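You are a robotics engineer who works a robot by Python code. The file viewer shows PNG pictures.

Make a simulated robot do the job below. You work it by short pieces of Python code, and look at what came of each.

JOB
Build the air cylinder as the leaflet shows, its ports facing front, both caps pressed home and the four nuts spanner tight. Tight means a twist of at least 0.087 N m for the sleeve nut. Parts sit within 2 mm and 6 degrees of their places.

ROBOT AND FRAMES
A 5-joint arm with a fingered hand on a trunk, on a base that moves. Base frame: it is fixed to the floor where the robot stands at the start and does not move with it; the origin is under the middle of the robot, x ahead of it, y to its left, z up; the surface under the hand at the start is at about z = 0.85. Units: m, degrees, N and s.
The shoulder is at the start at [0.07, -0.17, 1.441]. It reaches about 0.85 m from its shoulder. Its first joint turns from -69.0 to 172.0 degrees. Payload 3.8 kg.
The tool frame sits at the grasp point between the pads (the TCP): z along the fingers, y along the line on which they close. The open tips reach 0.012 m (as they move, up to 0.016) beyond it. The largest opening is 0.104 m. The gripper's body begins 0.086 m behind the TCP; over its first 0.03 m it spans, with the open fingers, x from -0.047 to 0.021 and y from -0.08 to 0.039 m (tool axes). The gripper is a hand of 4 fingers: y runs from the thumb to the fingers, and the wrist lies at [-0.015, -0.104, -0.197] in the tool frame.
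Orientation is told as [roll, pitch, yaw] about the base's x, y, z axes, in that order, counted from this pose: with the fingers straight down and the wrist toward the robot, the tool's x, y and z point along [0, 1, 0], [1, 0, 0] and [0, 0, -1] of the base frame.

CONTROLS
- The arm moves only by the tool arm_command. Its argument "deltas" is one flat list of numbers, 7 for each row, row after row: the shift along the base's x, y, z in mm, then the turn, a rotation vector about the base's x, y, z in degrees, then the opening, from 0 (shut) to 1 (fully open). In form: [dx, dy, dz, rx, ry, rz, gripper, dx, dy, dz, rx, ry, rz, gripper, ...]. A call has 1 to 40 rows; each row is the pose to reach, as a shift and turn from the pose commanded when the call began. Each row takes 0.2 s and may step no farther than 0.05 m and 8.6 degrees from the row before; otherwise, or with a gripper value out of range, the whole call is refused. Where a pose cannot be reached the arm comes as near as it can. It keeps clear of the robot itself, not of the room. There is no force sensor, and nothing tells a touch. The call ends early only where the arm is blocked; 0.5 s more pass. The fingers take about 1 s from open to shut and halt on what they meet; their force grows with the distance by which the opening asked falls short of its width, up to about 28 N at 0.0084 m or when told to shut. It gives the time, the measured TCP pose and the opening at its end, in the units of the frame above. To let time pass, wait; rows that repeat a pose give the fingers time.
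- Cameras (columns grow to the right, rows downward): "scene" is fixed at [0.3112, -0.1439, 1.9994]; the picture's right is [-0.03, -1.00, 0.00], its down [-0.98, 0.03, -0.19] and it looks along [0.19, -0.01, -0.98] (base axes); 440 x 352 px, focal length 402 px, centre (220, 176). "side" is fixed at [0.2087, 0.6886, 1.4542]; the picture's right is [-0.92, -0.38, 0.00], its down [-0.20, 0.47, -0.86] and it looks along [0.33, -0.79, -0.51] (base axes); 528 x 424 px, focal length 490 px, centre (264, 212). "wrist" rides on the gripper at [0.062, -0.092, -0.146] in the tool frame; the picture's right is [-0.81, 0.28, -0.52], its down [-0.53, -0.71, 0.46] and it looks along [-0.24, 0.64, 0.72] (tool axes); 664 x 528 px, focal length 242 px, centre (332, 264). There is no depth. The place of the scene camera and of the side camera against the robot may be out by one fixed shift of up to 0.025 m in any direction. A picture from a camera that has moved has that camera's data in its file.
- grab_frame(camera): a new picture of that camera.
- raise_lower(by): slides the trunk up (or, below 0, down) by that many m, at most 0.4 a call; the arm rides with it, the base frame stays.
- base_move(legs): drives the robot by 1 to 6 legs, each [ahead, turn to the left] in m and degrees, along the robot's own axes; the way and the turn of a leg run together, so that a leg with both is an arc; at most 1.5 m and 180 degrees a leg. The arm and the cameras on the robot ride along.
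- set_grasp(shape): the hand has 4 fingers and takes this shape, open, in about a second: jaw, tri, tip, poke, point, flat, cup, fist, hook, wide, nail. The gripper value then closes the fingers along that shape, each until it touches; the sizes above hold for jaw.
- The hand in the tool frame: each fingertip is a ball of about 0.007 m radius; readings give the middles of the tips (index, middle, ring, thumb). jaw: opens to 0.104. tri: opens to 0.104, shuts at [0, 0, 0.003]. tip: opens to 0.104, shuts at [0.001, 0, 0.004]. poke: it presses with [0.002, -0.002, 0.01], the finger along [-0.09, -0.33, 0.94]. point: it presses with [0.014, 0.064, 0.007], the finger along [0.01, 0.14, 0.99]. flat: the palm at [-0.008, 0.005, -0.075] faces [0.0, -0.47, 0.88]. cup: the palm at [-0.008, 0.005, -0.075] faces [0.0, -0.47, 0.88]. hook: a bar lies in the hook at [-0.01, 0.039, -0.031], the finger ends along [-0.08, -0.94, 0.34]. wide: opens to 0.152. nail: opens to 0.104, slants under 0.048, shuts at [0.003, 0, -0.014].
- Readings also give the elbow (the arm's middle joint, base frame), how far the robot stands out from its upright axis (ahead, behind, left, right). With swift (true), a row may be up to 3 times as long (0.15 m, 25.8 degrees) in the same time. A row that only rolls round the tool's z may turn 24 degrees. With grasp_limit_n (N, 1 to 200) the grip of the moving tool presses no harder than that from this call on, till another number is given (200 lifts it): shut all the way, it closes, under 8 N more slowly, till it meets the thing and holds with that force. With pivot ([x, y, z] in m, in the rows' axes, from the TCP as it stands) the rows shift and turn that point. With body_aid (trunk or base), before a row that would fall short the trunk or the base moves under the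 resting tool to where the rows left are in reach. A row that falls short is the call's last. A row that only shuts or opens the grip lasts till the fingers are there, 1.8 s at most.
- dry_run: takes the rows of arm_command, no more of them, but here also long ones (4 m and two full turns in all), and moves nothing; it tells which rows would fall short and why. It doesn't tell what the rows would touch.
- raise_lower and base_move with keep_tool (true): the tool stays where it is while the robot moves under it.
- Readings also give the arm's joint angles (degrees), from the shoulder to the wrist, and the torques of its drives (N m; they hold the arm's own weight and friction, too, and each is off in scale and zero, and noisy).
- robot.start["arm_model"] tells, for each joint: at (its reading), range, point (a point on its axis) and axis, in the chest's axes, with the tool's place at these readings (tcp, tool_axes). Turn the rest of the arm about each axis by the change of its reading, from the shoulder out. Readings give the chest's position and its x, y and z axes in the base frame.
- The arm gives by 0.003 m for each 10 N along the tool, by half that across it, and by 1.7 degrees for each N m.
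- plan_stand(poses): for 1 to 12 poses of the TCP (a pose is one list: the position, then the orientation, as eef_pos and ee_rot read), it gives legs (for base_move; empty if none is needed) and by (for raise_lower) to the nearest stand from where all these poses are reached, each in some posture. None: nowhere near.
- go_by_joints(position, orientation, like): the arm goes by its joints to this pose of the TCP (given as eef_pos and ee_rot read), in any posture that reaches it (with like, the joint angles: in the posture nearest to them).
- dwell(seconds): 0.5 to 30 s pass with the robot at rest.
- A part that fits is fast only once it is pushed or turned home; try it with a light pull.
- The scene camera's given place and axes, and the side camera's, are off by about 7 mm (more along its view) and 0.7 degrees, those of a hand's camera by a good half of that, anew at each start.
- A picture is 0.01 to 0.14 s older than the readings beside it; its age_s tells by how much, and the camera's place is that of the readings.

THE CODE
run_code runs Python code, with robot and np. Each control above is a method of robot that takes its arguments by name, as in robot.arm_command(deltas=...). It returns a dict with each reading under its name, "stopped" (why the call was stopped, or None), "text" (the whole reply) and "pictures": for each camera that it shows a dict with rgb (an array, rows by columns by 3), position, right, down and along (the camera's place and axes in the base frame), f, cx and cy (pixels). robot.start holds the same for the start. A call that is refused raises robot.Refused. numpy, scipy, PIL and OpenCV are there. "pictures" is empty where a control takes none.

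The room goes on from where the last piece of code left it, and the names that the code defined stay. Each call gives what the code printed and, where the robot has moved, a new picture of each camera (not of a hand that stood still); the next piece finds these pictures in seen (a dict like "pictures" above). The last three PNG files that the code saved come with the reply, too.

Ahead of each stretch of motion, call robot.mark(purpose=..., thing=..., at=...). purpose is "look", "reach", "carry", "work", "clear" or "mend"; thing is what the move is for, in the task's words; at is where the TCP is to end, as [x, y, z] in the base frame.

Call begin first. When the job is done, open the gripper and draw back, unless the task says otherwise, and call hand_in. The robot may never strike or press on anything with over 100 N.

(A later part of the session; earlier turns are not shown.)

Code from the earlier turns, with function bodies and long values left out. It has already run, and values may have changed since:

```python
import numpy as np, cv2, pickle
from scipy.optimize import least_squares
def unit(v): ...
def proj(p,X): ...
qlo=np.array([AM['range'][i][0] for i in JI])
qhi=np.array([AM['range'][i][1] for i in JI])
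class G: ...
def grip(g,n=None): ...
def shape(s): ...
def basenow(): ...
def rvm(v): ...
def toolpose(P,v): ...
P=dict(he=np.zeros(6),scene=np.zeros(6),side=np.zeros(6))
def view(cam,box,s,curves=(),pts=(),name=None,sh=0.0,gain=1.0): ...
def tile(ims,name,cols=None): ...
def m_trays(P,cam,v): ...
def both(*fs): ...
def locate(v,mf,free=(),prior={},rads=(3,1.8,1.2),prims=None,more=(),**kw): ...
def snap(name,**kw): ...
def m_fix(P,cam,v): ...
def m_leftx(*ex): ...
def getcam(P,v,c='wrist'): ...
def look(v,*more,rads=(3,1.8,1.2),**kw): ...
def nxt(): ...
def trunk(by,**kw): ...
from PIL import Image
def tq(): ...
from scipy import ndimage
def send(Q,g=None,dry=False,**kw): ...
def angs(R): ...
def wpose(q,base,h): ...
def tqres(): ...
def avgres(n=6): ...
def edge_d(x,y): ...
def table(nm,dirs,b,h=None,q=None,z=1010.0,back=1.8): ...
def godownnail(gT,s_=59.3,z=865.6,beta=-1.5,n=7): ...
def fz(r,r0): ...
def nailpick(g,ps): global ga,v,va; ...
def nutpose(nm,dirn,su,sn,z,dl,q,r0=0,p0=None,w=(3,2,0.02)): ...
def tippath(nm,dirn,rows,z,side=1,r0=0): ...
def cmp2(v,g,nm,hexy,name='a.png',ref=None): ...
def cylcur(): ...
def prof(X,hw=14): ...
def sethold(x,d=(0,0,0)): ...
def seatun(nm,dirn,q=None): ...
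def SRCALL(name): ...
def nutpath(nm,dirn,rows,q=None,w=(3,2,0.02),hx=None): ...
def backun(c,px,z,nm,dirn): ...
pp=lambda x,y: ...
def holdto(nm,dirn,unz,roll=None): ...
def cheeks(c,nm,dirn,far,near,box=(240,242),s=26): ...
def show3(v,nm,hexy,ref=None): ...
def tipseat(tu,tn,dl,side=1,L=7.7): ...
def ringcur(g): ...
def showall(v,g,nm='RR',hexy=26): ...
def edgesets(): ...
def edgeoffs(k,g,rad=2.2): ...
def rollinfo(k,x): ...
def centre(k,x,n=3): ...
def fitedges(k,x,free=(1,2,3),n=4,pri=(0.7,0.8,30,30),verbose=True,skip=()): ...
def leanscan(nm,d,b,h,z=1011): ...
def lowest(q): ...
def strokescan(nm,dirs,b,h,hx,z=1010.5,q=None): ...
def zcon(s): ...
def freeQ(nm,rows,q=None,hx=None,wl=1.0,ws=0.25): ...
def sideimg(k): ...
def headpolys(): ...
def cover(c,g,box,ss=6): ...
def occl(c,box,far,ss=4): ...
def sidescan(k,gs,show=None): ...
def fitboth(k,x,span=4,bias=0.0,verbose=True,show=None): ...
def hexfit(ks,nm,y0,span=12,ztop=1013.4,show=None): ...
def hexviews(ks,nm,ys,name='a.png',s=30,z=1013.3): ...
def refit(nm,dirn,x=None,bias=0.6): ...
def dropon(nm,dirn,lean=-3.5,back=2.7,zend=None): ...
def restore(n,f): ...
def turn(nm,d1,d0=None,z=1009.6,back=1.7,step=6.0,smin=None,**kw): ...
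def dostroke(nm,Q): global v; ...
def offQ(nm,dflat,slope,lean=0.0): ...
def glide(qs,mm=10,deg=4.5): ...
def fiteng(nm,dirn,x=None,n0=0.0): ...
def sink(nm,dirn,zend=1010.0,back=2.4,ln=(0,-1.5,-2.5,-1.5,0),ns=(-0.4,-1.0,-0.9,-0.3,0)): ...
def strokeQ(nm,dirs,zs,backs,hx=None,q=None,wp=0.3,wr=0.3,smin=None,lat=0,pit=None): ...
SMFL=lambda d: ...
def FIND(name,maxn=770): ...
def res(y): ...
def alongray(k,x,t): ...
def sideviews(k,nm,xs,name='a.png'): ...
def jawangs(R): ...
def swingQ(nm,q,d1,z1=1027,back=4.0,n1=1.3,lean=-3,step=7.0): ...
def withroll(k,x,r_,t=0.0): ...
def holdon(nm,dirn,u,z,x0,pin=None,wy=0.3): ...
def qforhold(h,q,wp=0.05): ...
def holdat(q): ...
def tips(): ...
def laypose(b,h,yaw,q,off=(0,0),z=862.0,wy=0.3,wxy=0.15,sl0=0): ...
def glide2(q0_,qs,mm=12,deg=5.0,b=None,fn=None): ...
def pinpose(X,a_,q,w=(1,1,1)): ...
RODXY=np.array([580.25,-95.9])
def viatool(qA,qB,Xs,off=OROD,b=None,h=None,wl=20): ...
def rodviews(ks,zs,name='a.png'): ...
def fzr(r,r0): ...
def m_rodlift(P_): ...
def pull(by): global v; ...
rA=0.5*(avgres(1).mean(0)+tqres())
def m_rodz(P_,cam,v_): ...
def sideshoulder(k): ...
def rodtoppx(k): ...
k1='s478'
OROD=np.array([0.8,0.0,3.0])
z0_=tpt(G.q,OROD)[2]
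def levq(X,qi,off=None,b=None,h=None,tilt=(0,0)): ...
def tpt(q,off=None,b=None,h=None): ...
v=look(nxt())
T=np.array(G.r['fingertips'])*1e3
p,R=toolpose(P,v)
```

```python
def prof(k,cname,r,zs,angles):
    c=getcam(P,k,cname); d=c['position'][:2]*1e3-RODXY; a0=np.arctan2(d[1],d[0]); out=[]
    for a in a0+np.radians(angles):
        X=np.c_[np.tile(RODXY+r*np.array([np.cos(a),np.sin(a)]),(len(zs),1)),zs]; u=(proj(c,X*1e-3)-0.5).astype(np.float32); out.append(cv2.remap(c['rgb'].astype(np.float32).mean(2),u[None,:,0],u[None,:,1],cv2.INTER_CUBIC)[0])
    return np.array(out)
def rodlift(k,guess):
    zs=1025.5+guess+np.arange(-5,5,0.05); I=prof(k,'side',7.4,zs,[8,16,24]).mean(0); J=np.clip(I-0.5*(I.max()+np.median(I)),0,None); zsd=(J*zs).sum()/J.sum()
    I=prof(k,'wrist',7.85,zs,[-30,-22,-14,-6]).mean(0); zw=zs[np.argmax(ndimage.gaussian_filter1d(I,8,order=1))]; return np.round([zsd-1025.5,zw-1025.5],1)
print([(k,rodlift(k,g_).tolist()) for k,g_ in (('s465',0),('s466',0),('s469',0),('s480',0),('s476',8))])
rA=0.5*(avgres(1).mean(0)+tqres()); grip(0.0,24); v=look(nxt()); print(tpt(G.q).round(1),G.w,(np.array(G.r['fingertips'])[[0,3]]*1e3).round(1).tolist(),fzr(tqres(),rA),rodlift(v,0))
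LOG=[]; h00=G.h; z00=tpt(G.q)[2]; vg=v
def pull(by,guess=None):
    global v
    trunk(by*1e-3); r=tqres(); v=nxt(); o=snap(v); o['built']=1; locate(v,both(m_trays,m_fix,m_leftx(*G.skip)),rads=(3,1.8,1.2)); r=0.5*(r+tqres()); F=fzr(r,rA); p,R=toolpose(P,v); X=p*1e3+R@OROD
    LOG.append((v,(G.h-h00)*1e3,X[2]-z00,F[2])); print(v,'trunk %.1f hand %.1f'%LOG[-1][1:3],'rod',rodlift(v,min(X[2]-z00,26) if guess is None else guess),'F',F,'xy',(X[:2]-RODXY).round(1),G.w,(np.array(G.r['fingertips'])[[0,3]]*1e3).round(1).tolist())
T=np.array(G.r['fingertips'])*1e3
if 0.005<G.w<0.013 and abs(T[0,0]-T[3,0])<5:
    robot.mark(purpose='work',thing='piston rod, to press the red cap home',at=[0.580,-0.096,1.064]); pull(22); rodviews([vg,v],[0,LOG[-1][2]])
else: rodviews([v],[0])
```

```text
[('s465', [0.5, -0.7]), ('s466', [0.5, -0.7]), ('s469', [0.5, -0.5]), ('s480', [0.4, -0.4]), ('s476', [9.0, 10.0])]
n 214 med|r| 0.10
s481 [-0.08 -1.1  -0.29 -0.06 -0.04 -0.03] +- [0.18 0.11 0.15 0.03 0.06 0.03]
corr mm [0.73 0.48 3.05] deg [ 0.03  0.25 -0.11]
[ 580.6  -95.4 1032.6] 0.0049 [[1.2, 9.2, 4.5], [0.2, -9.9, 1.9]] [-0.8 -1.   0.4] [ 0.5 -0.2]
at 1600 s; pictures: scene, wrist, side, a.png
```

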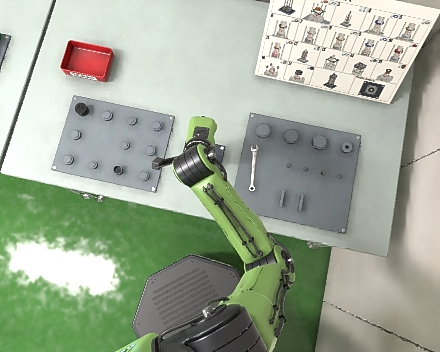

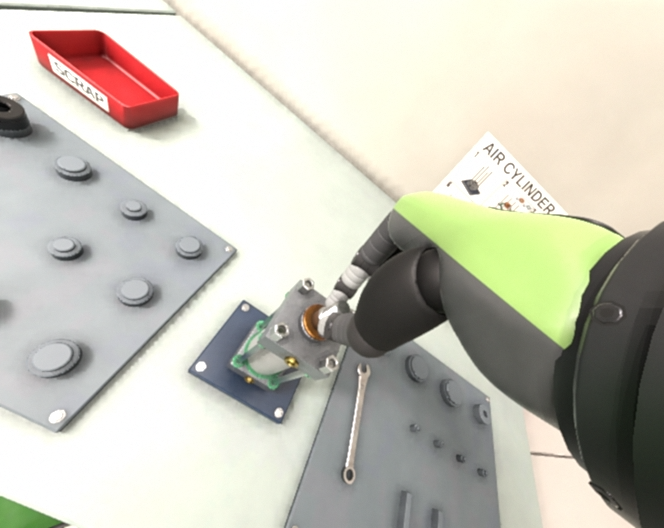

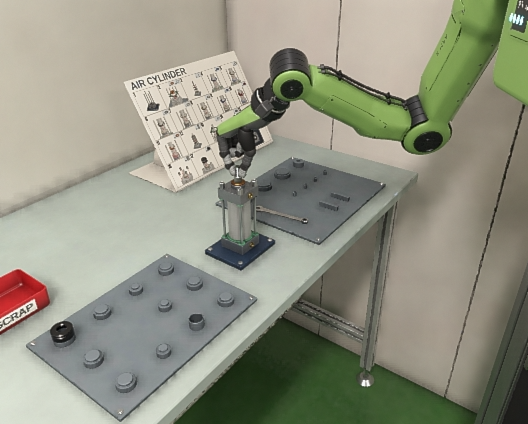

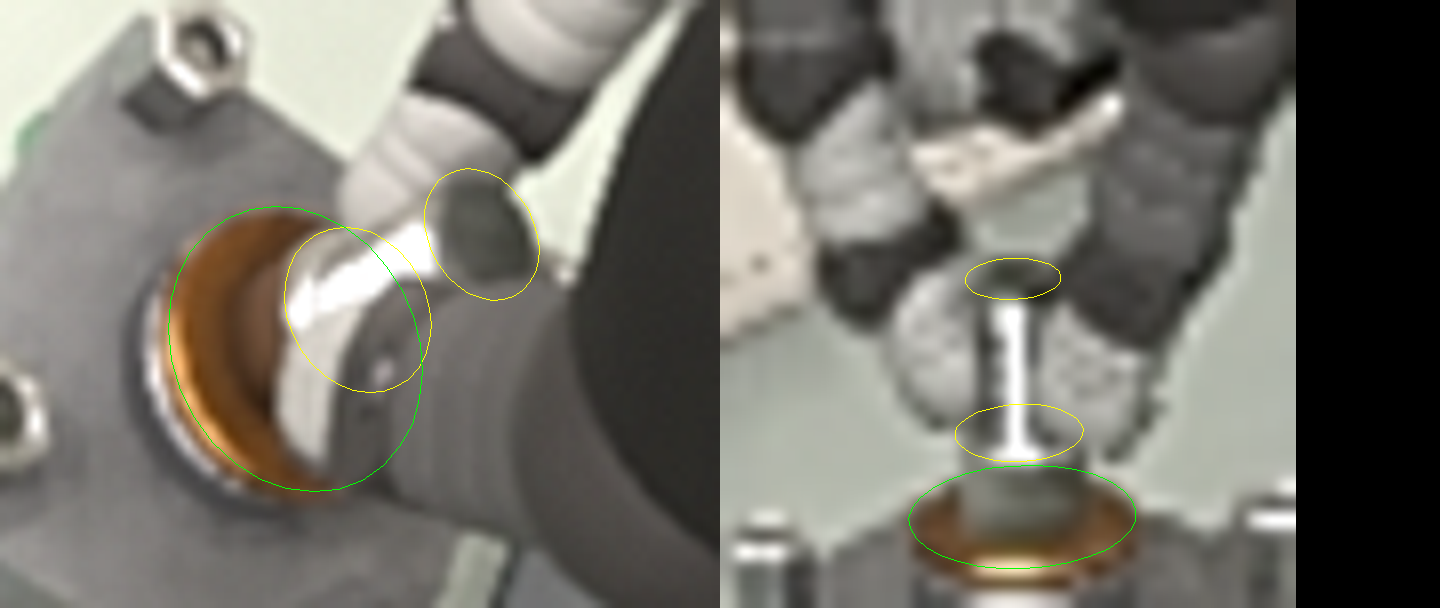

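```python
robot.mark(purpose='work',thing='piston rod, to press the red cap home',at=[0.580,-0.096,1.064]); pull(22); print('   top above the grip %.1f'%rodtoppx(v))
def ok():
    T=np.array(G.r['fingertips'])*1e3; return G.w>0.003 and abs(T[0,0]-T[3,0])<5 and T[0,1]-T[3,1]>16
for s_ in (3,2,2):
    if not ok() or LOG[-1][3]>11: break
    pull(s_)
rodviews([LOG[0][0],v],[LOG[0][2],LOG[-1][2]])
```

```text
n 220 med|r| 0.10
s482 [-0.05 -0.63 -0.05 -0.11 -0.09 -0.04] +- [0.21 0.12 0.15 0.03 0.06 0.03]
s482 trunk 22.0 hand 21.9 rod [21.9 21.6] F [-2.8 -0.3  6.1] xy [ 0.2 -0.1] 0.0044 [[1.5, 8.6, 3.9], [-0.1, -10.2, 2.5]]
   top above the grip 25.0
n 221 med|r| 0.10
s483 [-0.63 -0.24  0.47 -0.06 -0.01  0.05] +- [0.21 0.13 0.15 0.03 0.06 0.03]
s483 trunk 25.0 hand 24.2 rod [24.  23.7] F [ 0.1 -1.8  6.1] xy [0.7 0.2] 0.0044 [[1.5, 8.6, 3.9], [-0.1, -10.2, 2.5]]
n 215 med|r| 0.09
s484 [-0.71  0.5  -0.13  0.02  0.04  0.01] +- [0.21 0.13 0.15 0.03 0.06 0.03]
s484 trunk 27.0 hand 24.7 rod [24.  24.9] F [-3.1 -1.3 14.2] xy [ 1.  -0.3] 0.0043 [[1.5, 8.6, 3.9], [-0.1, -10.2, 2.5]]
at 1602 s; pictures: scene, wrist, side, a.png
```

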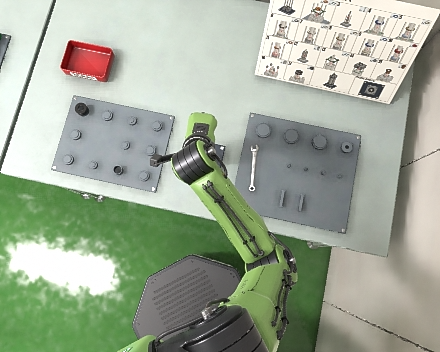

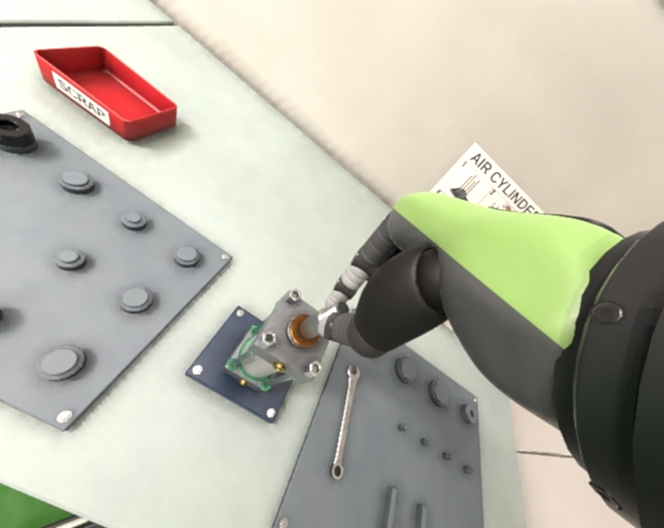

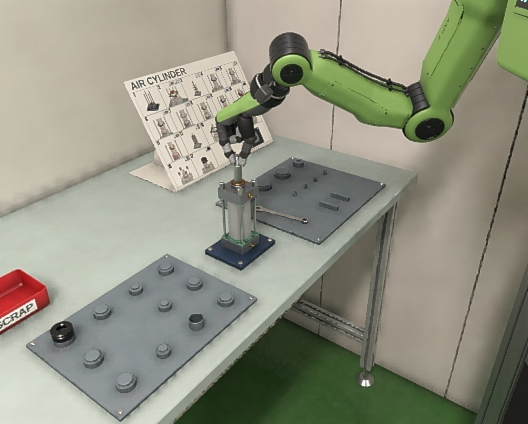

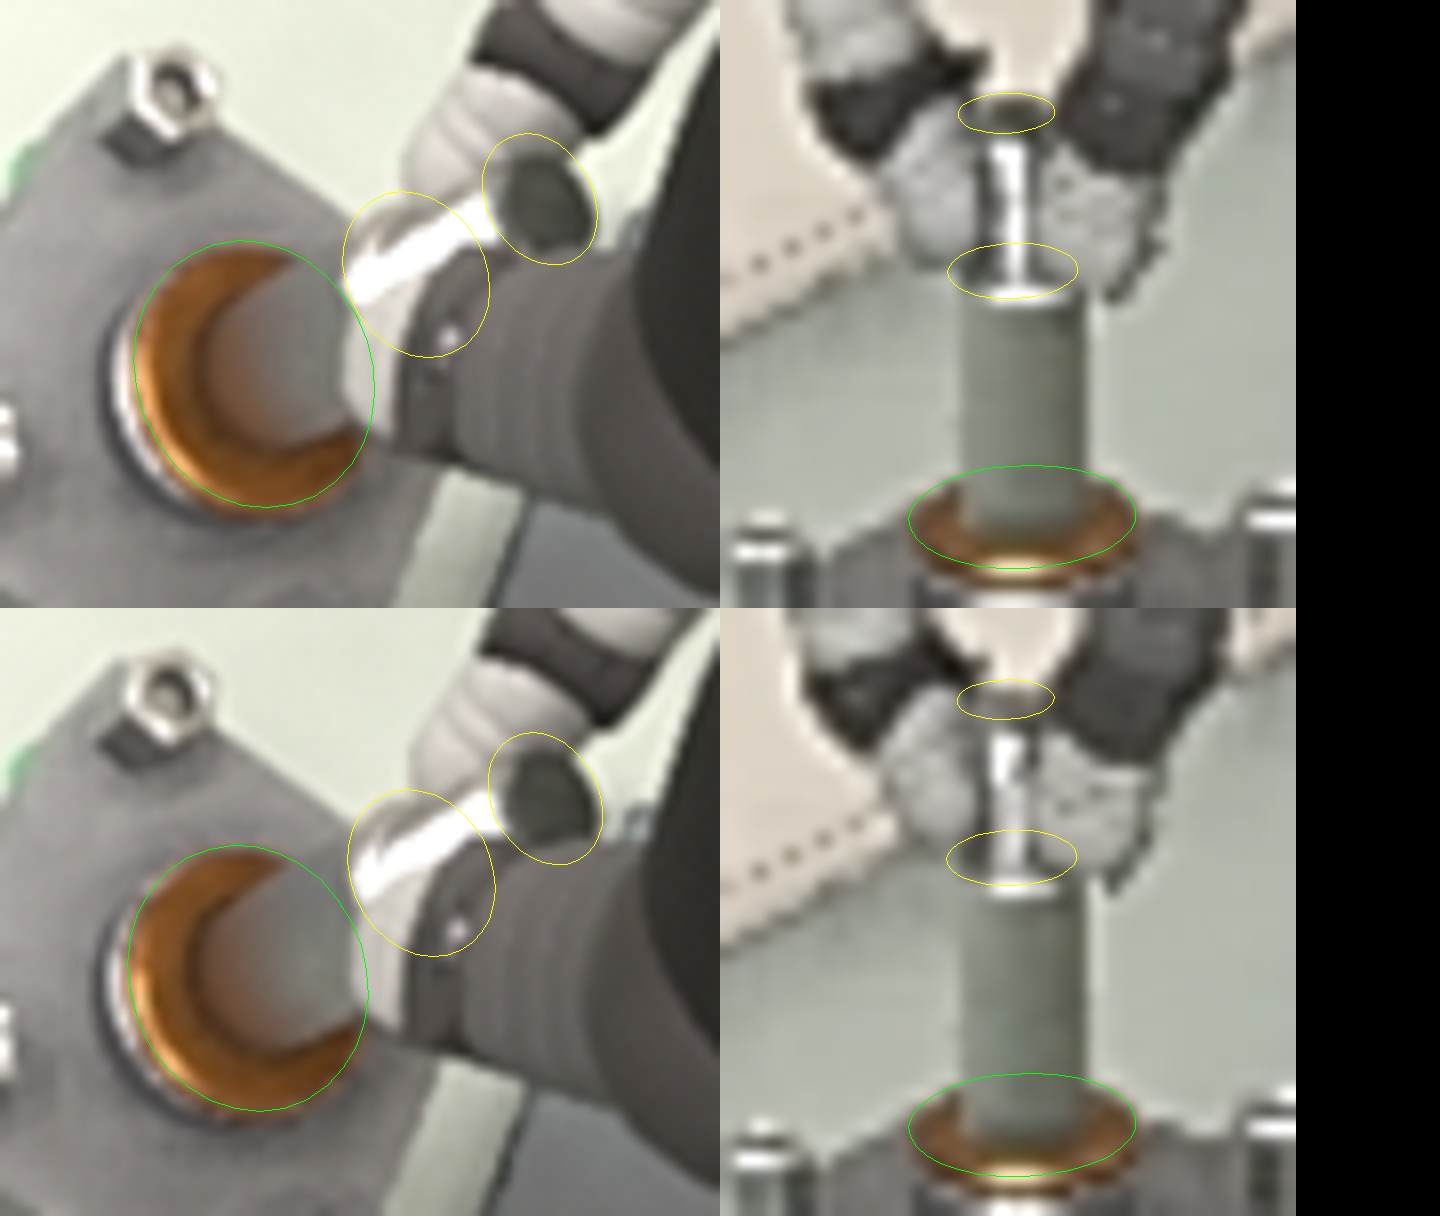

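```python
def topin(k):
    """the dark top of the rod in the hand picture: its centre, as a measure of slip"""
    c=getcam(P,k); I=c['rgb'].astype(float).mean(2)[300:326,328:352]; M=ndimage.gaussian_filter(I,2.0); i=np.unravel_index(M[4:17,4:16].argmin(),(13,12)); return i[1]+332,i[0]+304
def streakend(k):
    p,R=toolpose(P,k); c=getcam(P,k); A=p*1e3+R@OROD; d=c['position']*1e3-A; d=unit(d-R[:,2]*(d@R[:,2])); t=np.cross(R[:,2],d); zs=np.arange(0,20,0.05); out=[]
    for a in np.radians(np.arange(-40,41,10)):
        X=A+5.6*(np.cos(a)*d+np.sin(a)*t)-zs[:,None]*R[:,2]; u=(proj(c,X*1e-3)-0.5).astype(np.float32); out.append(cv2.remap(c['rgb'].astype(np.float32).mean(2),u[None,:,0],u[None,:,1],cv2.INTER_CUBIC)[0])
    I=np.array(out); I=I[np.argsort(-I[:,120:220].mean(1))[:2]].mean(0); return round(float(zs[np.argmin(ndimage.gaussian_filter1d(I,8,order=1))]),1)
print([(k,streakend(k)) for k in ('s481','s482','s483','s484')])
for s_ in (1.5,1.5,1.5):
    pull(s_,25); e=streakend(v); print('   top above the grip',e)
    if not ok() or e<streakend('s484')-3 or LOG[-1][3]>32: break
rodviews(['s484',v],[24.5,24.5])
```

```text
[('s481', 14.7), ('s482', 13.7), ('s483', 13.6), ('s484', 13.4)]
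n 218 med|r| 0.08
s485 [ 0.28 -0.63  0.04 -0.13 -0.02 -0.06] +- [0.22 0.13 0.16 0.03 0.06 0.03]
s485 trunk 28.5 hand 24.9 rod [24.  25.5] F [-2.7 -1.3 18.3] xy [ 1.4 -0.7] 0.0041 [[1.5, 8.6, 3.9], [-0.1, -10.2, 2.5]]
   top above the grip 13.1
n 217 med|r| 0.10
s486 [ 0.23 -0.11  0.31 -0.09 -0.03  0.01] +- [0.22 0.13 0.15 0.03 0.06 0.03]
s486 trunk 30.0 hand 26.4 rod [25.9 26.2] F [-4.5 -2.3 21.4] xy [ 1.  -0.9] 0.0041 [[1.8, 9.1, 4.3], [-0.1, -10.2, 2.5]]
   top above the grip 12.4
n 220 med|r| 0.10
s487 [-0.46 -0.06 -0.84 -0.03  0.    0.01] +- [0.21 0.13 0.15 0.03 0.06 0.03]
s487 trunk 31.5 hand 26.7 rod [25.9 26.5] F [-3.  -1.  23.3] xy [ 1.5 -0.8] 0.004 [[1.8, 9.1, 4.3], [-0.1, -10.2, 2.5]]
   top above the grip 12.2
at 1604 s; pictures: scene, wrist, side, a.png
```

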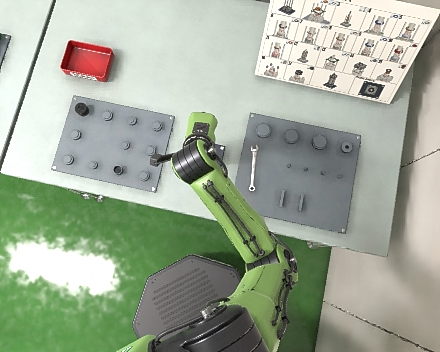

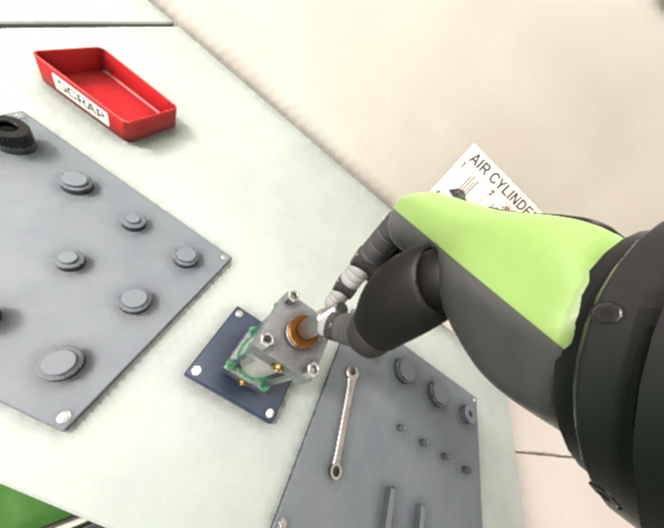

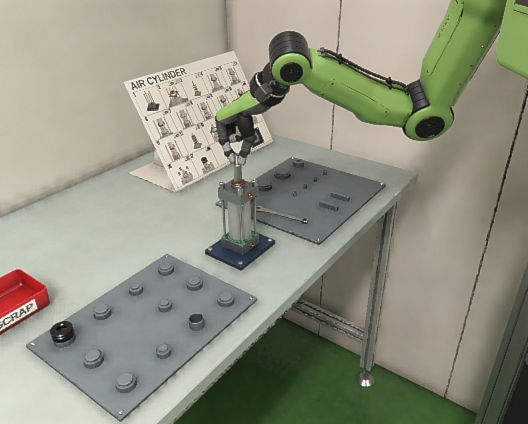

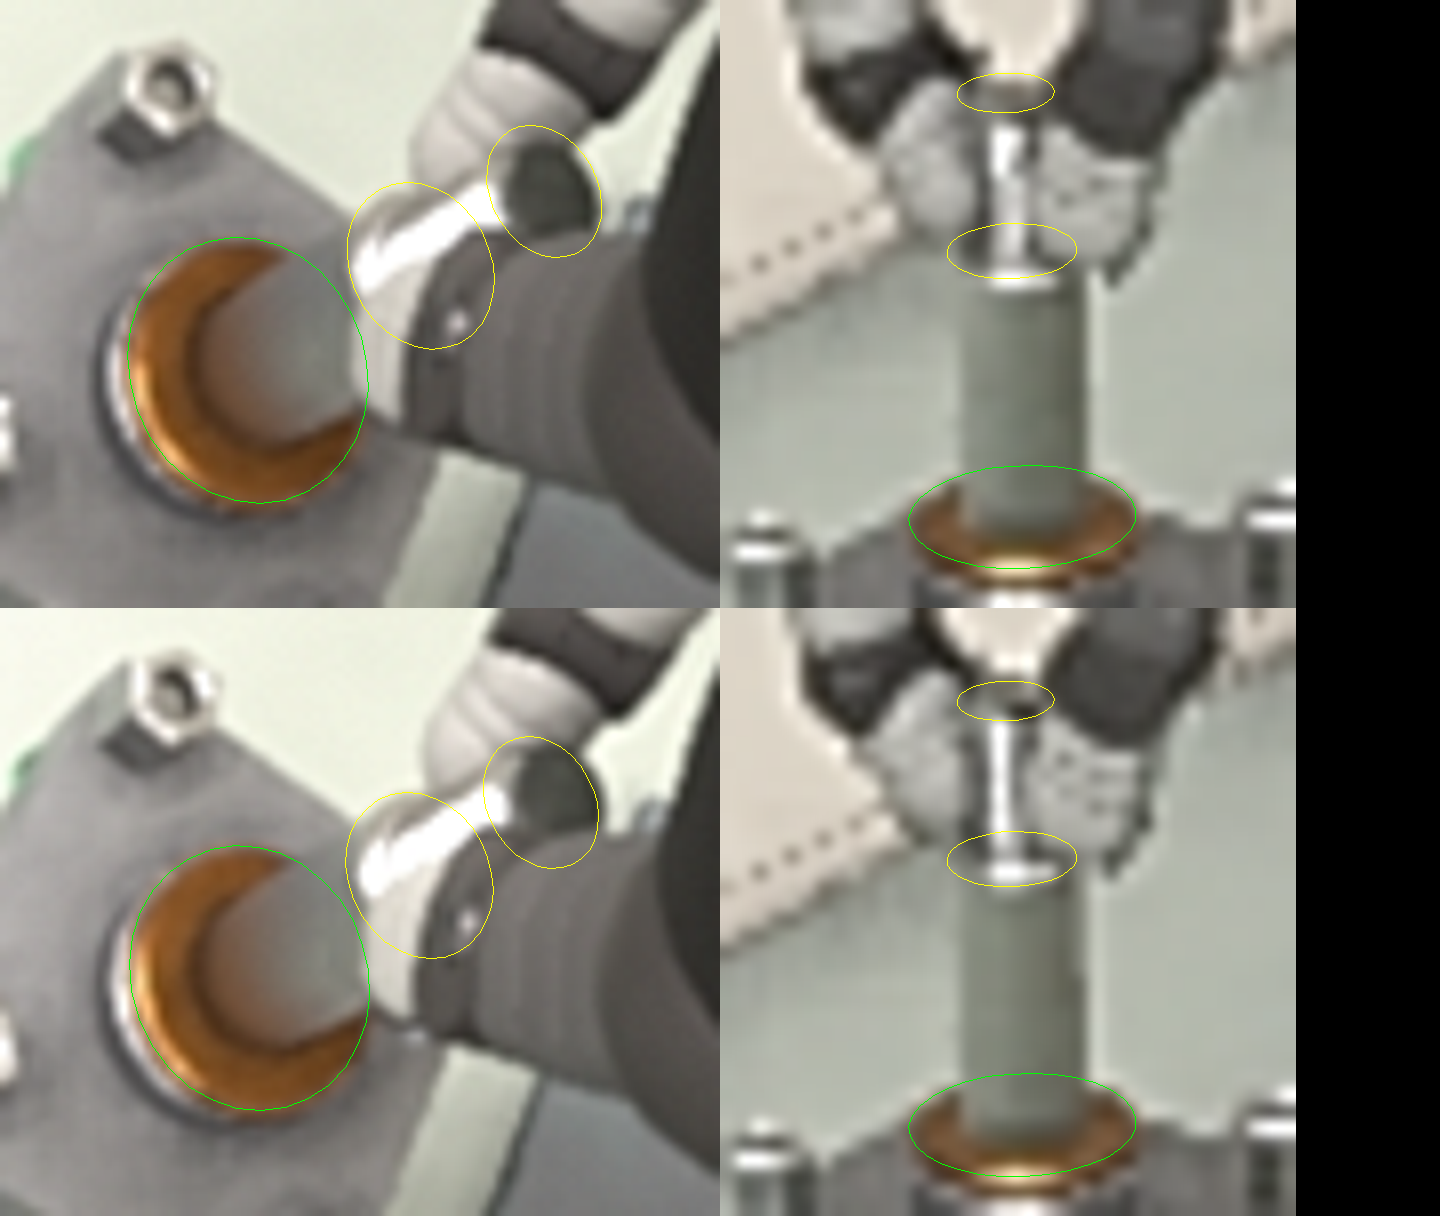

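```python
e0=streakend(v)
for s_ in (1.5,1.5,1.5,1.5):
    f0=LOG[-1][3]; pull(s_,26.5); e=streakend(v); print('   top above the grip',e)
    if not ok() or e<9.5 or LOG[-1][3]>34 or LOG[-1][3]<f0-1: break
rodviews(['s487',v],[26,26])
```

```text
n 220 med|r| 0.09
s488 [-0.31 -0.88 -0.39 -0.08  0.01 -0.04] +- [0.21 0.13 0.15 0.03 0.06 0.03]
s488 trunk 33.0 hand 27.6 rod [25.9 26.5] F [-3.8 -0.6 24.1] xy [ 1.6 -0.8] 0.004 [[1.8, 9.1, 4.3], [-0.1, -10.2, 2.5]]
   top above the grip 11.1
n 221 med|r| 0.10
s489 [-0.2  -1.34 -0.52 -0.07 -0.01 -0.07] +- [0.22 0.13 0.16 0.03 0.06 0.03]
s489 trunk 34.5 hand 30.9 rod [25.8 26. ] F [-3.8  0.1 22.7] xy [ 1.4 -0.6] 0.0038 [[2.5, 8.0, 5.0], [-0.1, -10.2, 2.5]]
   top above the grip 8.0
at 1605 s; pictures: scene, wrist, side, a.png
```

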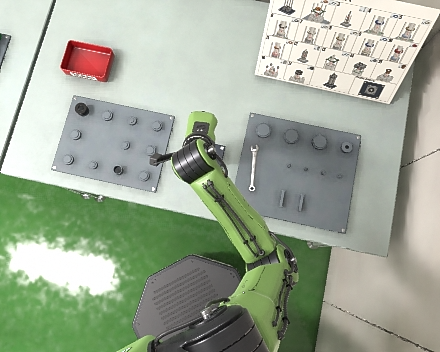

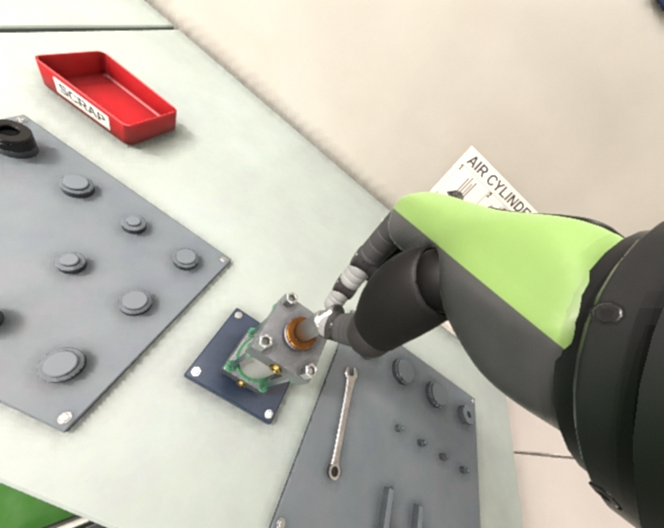

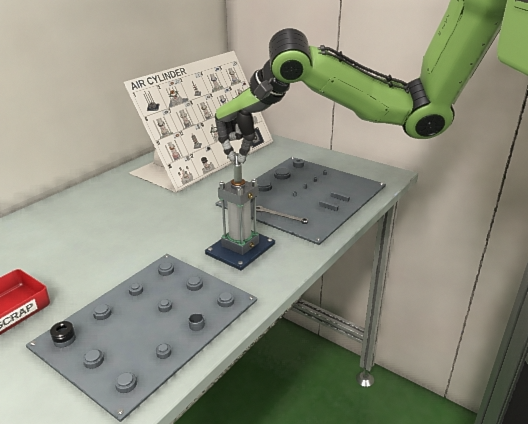

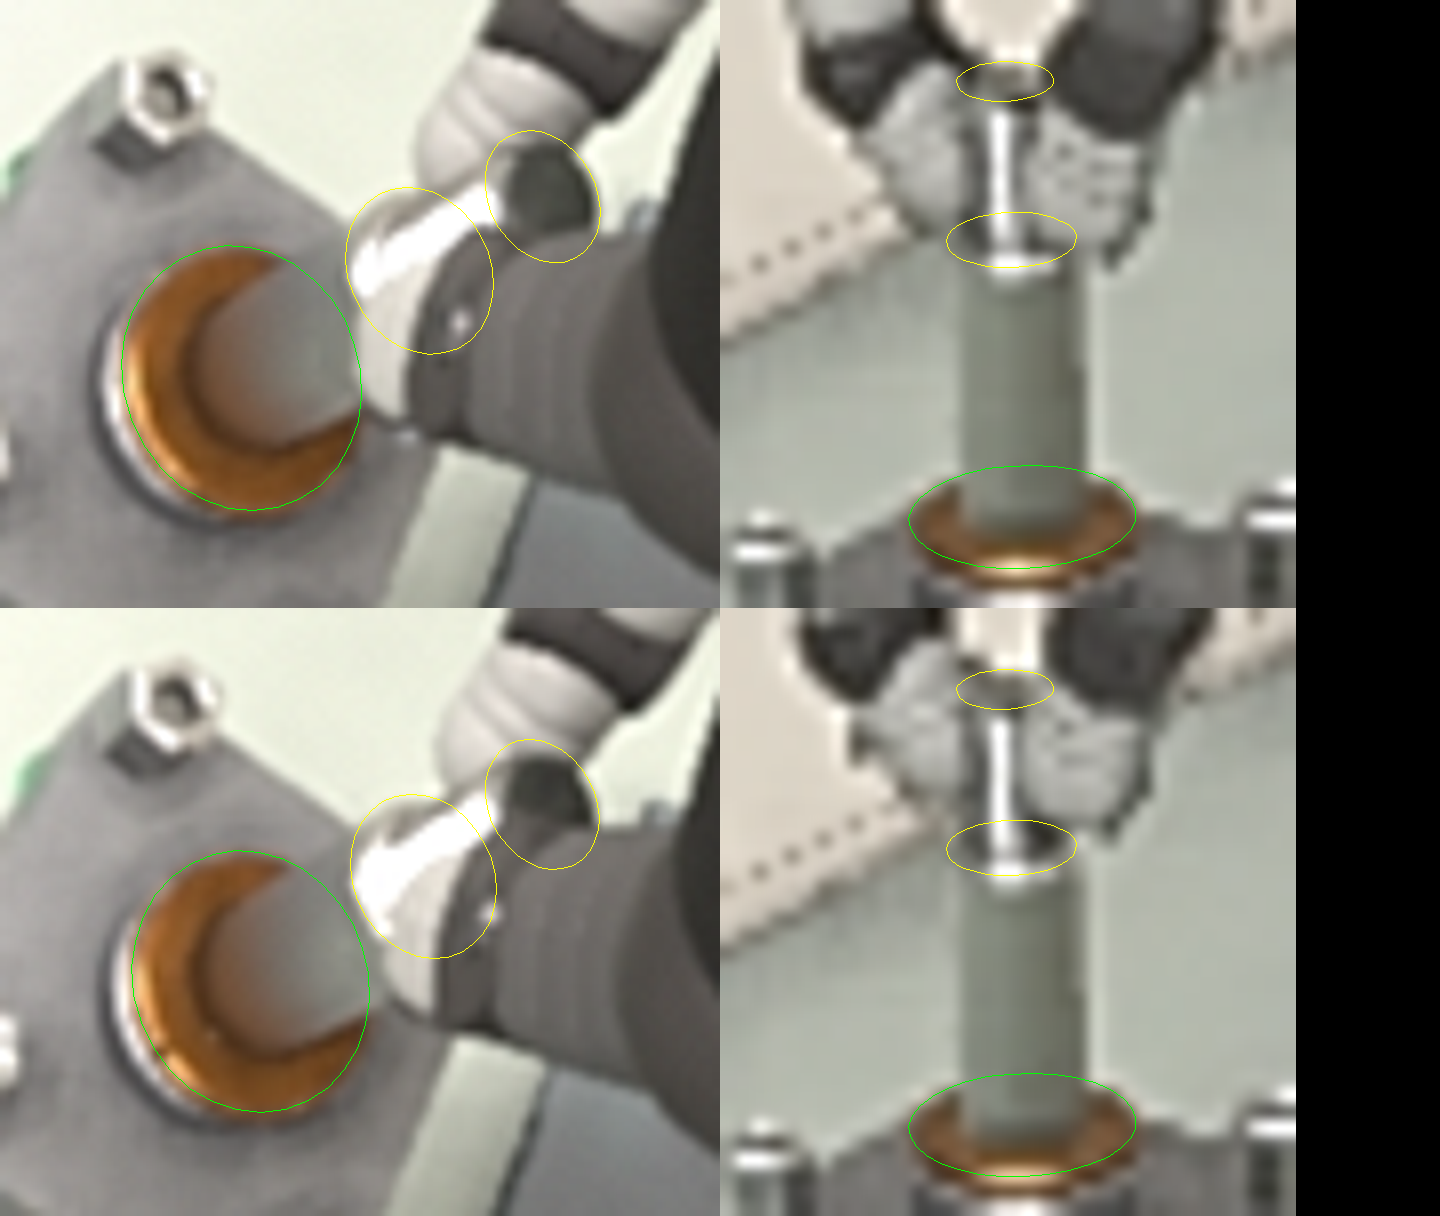

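```python
for s_ in (-2.5,-1.3,-1.0):
    pull(s_,25.5); print('   top above the grip',streakend(v))
    if not ok(): break
ks=['s483','s484','s487']+[l[0] for l in LOG[-3:]]
A=[]
for k in ks:
    cs=getcam(P,k,'side'); us=proj(cs,np.r_[RODXY,1052]*1e-3).ravel().round().astype(int); A.append(view(cs,[us[0]-7,us[1]-12,us[0]+7,us[1]+24],20,sh=0.0,gain=1.1,curves=[(circ0(RODXY,7.85,1025.5+24,32)*1e-3,(255,255,0))]))
tile(A,'a.png',cols=6)
A=[]
for k in ks:
    c=getcam(P,k); d=unit(np.r_[c['position'][:2]*1e3-RODXY,0]); t=np.array([-d[1],d[0],0]); zs=np.arange(1076,1040,-0.05); an=np.radians(np.arange(-70,70,0.5)); im=[]
    X=np.r_[RODXY,0]+np.where(zs>1052,5.8,7.85)[:,None,None]*(np.cos(an)[None,:,None]*d+np.sin(an)[None,:,None]*t)+zs[:,None,None]*np.array([0,0,1.]); u=(proj(c,X.reshape(-1,3)*1e-3)-0.5).astype(np.float32).reshape(len(zs),len(an),2)
    I=cv2.remap(c['rgb'],u[...,0],u[...,1],cv2.INTER_CUBIC).copy()
    for z_ in (1049.5,1051.5,1070.3,1072.3): I[int((1076-z_)/0.05),::6]=(255,0,0)
    A.append(Image.fromarray(I))
tile(A,'b.png',cols=6)
```

```text
n 224 med|r| 0.08
s490 [ 0.15 -1.23  0.34 -0.06 -0.04 -0.06] +- [0.22 0.13 0.16 0.03 0.06 0.03]
s490 trunk 32.0 hand 30.3 rod [25.9 26.4] F [-2.2 -1.1 15.1] xy [ 1.5 -0.7] 0.0038 [[2.5, 8.0, 5.0], [-0.1, -10.2, 2.5]]
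   top above the grip 8.6
n 218 med|r| 0.09
s491 [ 0.72 -0.86  0.3  -0.05 -0.08 -0.05] +- [0.22 0.13 0.16 0.03 0.06 0.03]
s491 trunk 30.7 hand 30.0 rod [25.8 26. ] F [-2.4 -0.4 10.6] xy [ 1.1 -0.6] 0.0038 [[2.5, 8.0, 5.0], [-0.2, -10.8, 1.8]]
   top above the grip 8.5
n 222 med|r| 0.09
s492 [-0.21 -0.71 -0.09 -0.08  0.04 -0.1 ] +- [0.22 0.13 0.16 0.03 0.06 0.03]
s492 trunk 29.7 hand 29.8 rod [25.7 26. ] F [-0.2 -0.2  4.5] xy [ 1.3 -0.6] 0.0038 [[2.5, 8.0, 5.0], [-0.6, -9.8, 2.6]]
   top above the grip 9.0
at 1606 s; pictures: scene, wrist, side, a.png, b.png
```

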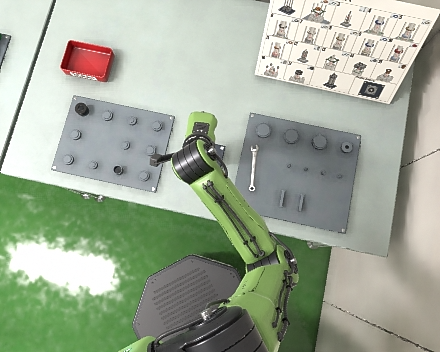

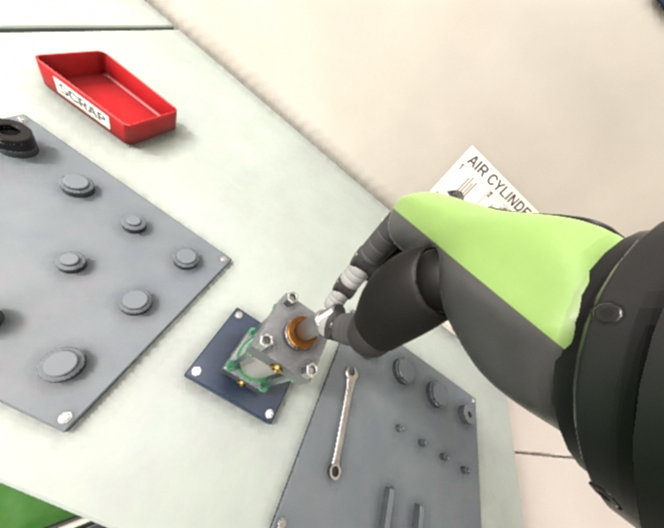

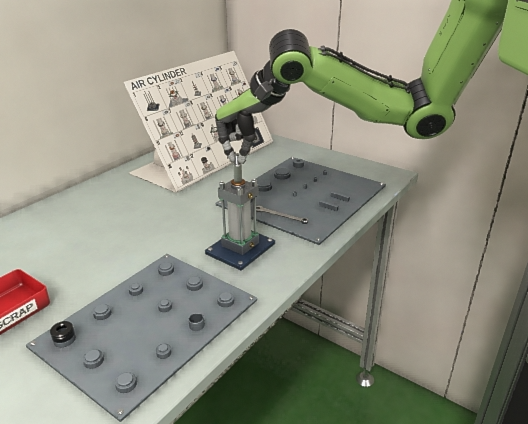

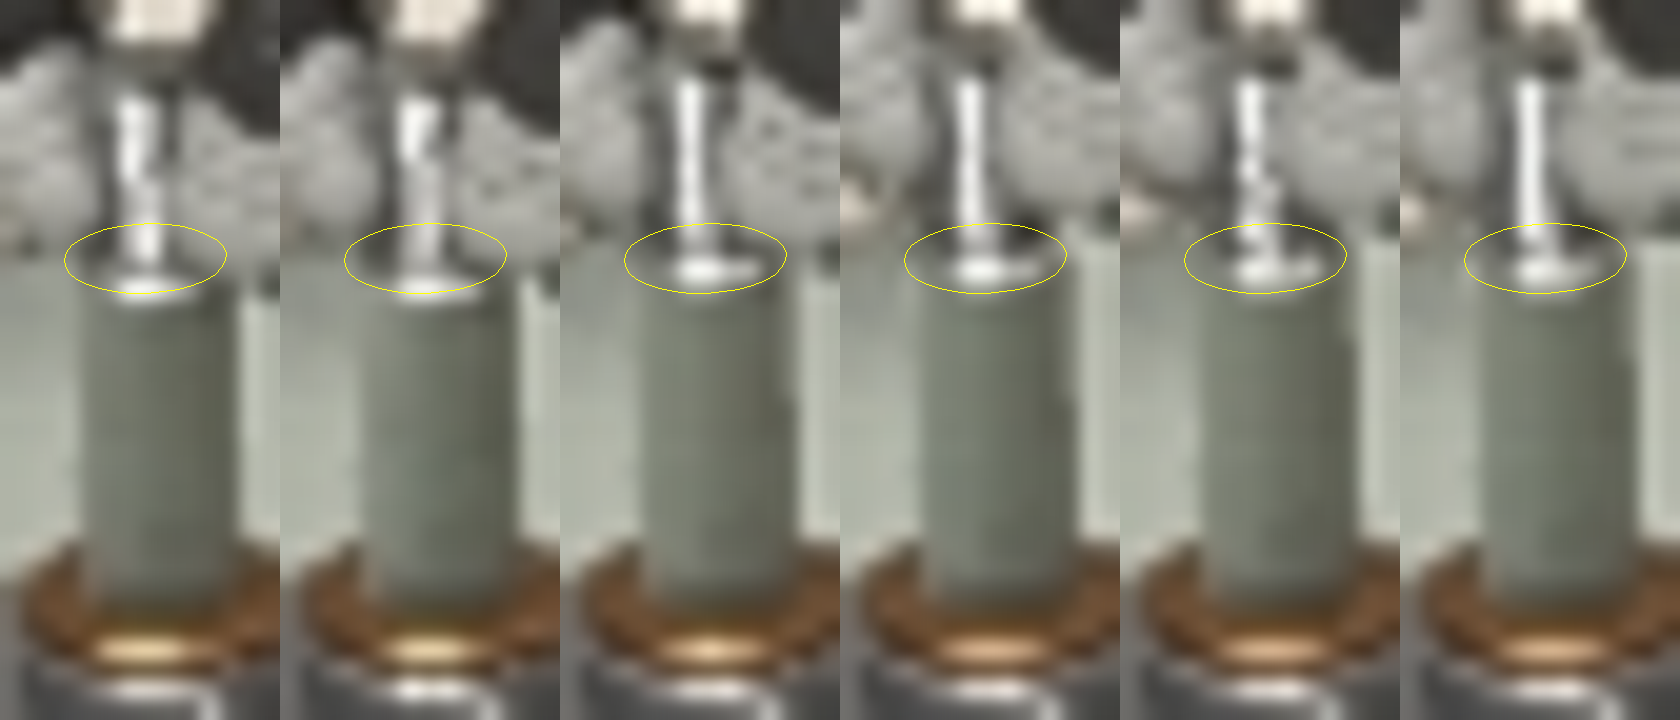

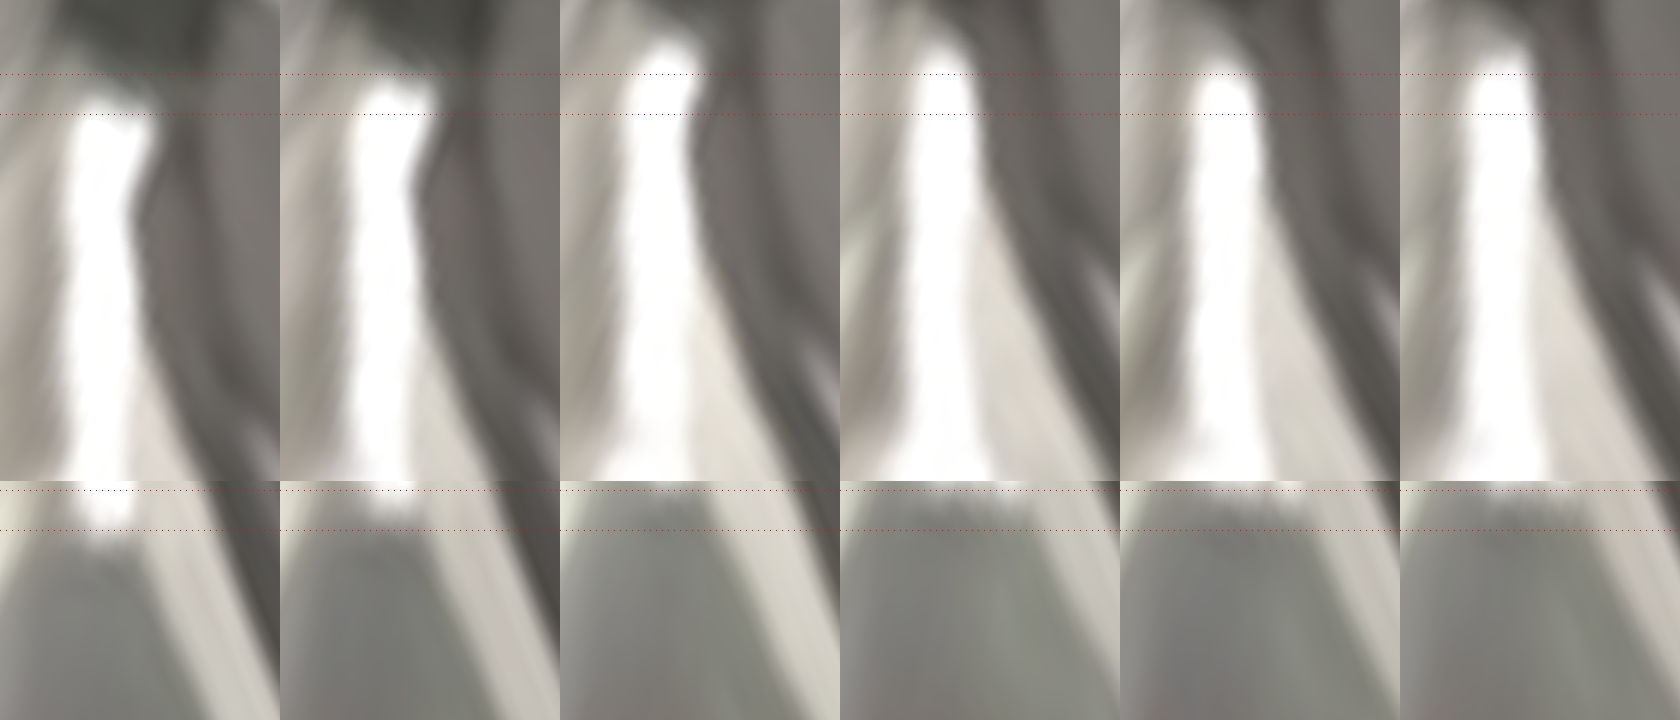

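```python
robot.mark(purpose='carry',thing='piston rod',at=[0.580,-0.096,1.040]); pull(-26.5,0); print(streakend(v))
if LOG[-1][3]>1.0: pull(-1.5,0)
robot.mark(purpose='clear',thing='piston rod',at=[0.580,-0.096,1.075]); grip(0.3); v=look(nxt()); print(rodlift(v,0),tips()); rodviews(['s480',v],[0,0])
for n in ['drive','basenow','optpath','fitring','m_obj','show2','fitcock']:
    try: SRCALL(n)
    except Exception as e: print(n,'?')
print([k for k in P if not k.startswith('v_') and not k.startswith('b_')])
```

```text
n 219 med|r| 0.11
s493 [-0.27  0.19 -0.25 -0.03 -0.05 -0.07] +- [0.19 0.11 0.15 0.03 0.06 0.03]
s493 trunk 3.2 hand 4.6 rod [ 0.4 -0.2] F [-0.  -0.5 -0.2] xy [0.8 0.6] 0.004 [[1.5, 9.1, 4.1], [-1.2, -9.9, 1.4]]
10.0
n 209 med|r| 0.09
s494 [ 0.45 -0.22 -0.67 -0.06 -0.07 -0.04] +- [0.19 0.11 0.15 0.03 0.06 0.03]
corr mm [-0.48  0.52  3.06] deg [ 0.01  0.33 -0.14]
[ 0.5 -0.3] ([0.5, 22.9, 4.3, 0.4, -22.9, 1.6], 0.0327)
# 25 def drive(legs,**kw):
    r=robot.base_move(legs=[[float(a),float(b)] for a,b in legs],**kw); G.ib=len(G.log); upd(r)
# 17 def basenow(): return np.array([G.cp[0],G.cp[1],np.degrees(np.arctan2(G.cR[1,0],G.cR[0,0]))])
# 148 def optpath(qB,C,init=None,n=9,want=25,qA=None,wt=0.12,**kw):
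    qA=G.q if qA is None else qA; cf=clearfun(C,**kw); t=np.arange(1,n)/n
    x0=np.array([qA+a*(qB-qA) for a in t]) if init is None else np.array(init)
    c0,c1=max(cf(qA).min(),1),max(cf(qB).min(),1); m=len(x0)+1; tt=np.arange(1,2*m)/(2*m); need=np.minimum(want,np.minimum(c0+150*tt,c1+150*(1-tt)))
    def f(x):
        Q=np.r_[[qA],x.reshape(-1,5),[qB]]; M=np.empty((2*m-1,5)); M[0::2]=0.5*(Q[1:]+Q[:-1]); M[1::2]=Q[1:-1]
        Pp=np.array([fk(q)[0] for q in Q])*1e3
        pen=[np.sqrt((np.maximum(w-cf(q),0)**4).sum()**0.5) for q,w in zip(M,need)]
        lim=np.array([max(4-marg(q),0) for q in Q[1:-1]])
        return np.r_[0.3*np.diff(Q,axis=0).ravel(),0.5*np.diff(Q,2,axis=0).ravel(),wt*np.diff(Pp,axis=0).ravel(),wt*np.diff(Pp,2,axis=0).ravel(),3*np.array(pen),5*lim]
    s=least_squares(f,x0.ravel(),max_nfev=25,diff_step=None); return list(s.x.reshape(-1,5))+[qB]
# 122 def fitring(v,key,dk,ch=None,cams=('wrist','side','scene'),sd=(1.5,1.5,1.5),rads=(2.5,1.8,1.2),more=(),inner='far',hand=True):
    mo=m_obj(key,l_ring(dk,ch,inner)); s=efit(P,[key],[(v,c,mo) for c in cams]+[(a,b,mo) for a,b in more],prior={key:(P[key].copy(),list(sd))},rads=rads,prims=G.prims,hand=hand); print(key,P[key].round(2),'+-',s[key].round(2))
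# 48 def m_obj(key,lf):
    def f(P,cam,v):
        g=P[key]; o=np.array(g[:3]); Rr=objR(g) if len(g)==6 else (rvm(np.array([g[3],g[4],0.])) if len(g)==5 else np.eye(3))
        return [(inframe(E,o,Rr),ch) for E,ch in lf(P,lcam(cam,o,Rr),v)]
    return f
# 122 def show2(v,X,curves=(),hw=(60,24),tips=True,name='a.png',**kw):
    ims=[]
    for cn,h in zip(('wrist','side'),hw):
        c=getcam(P,v,cn); ims.append(view(c,around(c,np.array(X[:3])*1e-3,h),380/h,curves=list(curves)+(tipcurves(v,cn) if tips else []),**kw))
    tile(ims,name)
# 181 def fitcock(v,dk,x0,ch=None,inner='far',cams=('wrist','side'),sd=(2,2,2,8,8),rads=(2.5,1.8,1.2),more=()):
    P['t5']=np.array(x0,float); mo=m_obj('t5',l_ring(dk,ch,inner))
    efit(P,['t5'],[(v,c,mo) for c in cams]+[(a,b,mo) for a,b in more],prior=dict(t5=(P['t5'].copy(),list(sd))),rads=rads,prims=G.prims)
    g=P['t5']; n=rvm(np.array([g[3],g[4],0.]))[:,2]; print(g.round(1),'tilt %.1f low az %.0f'%(np.hypot(*g[3:]),np.degrees(np.arctan2(n[1],n[0]))),'off',(g[:2]-axisat(g[2])[:2]).round(1)); return g
['he', 'scene', 'side', 'x_blueP', 'x_boss', 'x_brassA', 'x_bush', 'x_capBL', 'x_capBR', 'x_capFL', 'x_capFR', 'x_fxBL', 'x_fxBR', 'x_fxFL', 'x_fxFR', 'x_g1BL', 'x_g1BR', 'x_g1FL', 'x_g1FR', 'x_g2BL', 'x_g2BR', 'x_g2FL', 'x_g2FR', 'x_lfBL', 'x_lfBR', 'x_lfTL', 'x_lfTR', 'x_ltBL', 'x_ltBR', 'x_ltFL', 'x_ltFR', 'x_nutA', 'x_nutB', 'x_nutC', 'x_nutD', 'x_red', 'x_rod', 'x_rtBL', 'x_rtBR', 'x_rtFL', 'x_rtFR', 'x_spR', 'x_tBL', 'x_tBR', 'x_tFL', 'x_tFR', 'x_tube', 'x_white', 'g1', 'g2', 'gd', 'fx', 'fr', 'fb', 'fs', 'zT', 'zt', 'rt', 'lt', 'tube', 'rod', 'rtip', 't6', 'g1o', 'ih', 'r_orgT', 'd_orgT', 'r_orgL', 'd_orgL', 'r_blueT', 'd_blueT', 'r_blueP', 'd_blueP', 'r_white', 'd_white', 'r_brassA', 'd_brassA', 'r_brassB', 'd_brassB', 'r_dark',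 'd_dark', 'r_red', 'd_red', 'd_org', 'd_blue', 'd_brass', 't5', 'boss', 'r_orgF', 'postA', 'dd', 'd_rod', 'prod', 'd_spear', 'stand', 't3', 'td', 'c_blueP', 'e_blueP', 'c_brassA', 'e_brassA', 'c_brassB', 'e_brassB', 'c_dark', 'e_dark', 'c_red', 'e_red', 'd_dark2', 'd_white2', 'c_white', 'c_blueT', 'd_red2', 'c_orgT', 'd_org2', 'd_tube', 'g1t', 'd_cap', 'capF', 'capF2', 'fx2', 'cp_s198', 'cp_s199', 'cp_s200', 'cp_s201', 'cp_s202', 'tb', 'gb', 'd_bush', 'bush', 'bush2', 'rtop', 'd_nut', 'nutA', 'nutB', 'nutC', 'nutD', 'nut2', 'rod1', 'capF3', 'nutx', 'd_sp', 'span', 'span2', 'bars', 'd_bar', 'dsp', 'd_op', 'op', 'Lsp', 'so']
at 1609 s; pictures: scene, wrist, side, a.png
```

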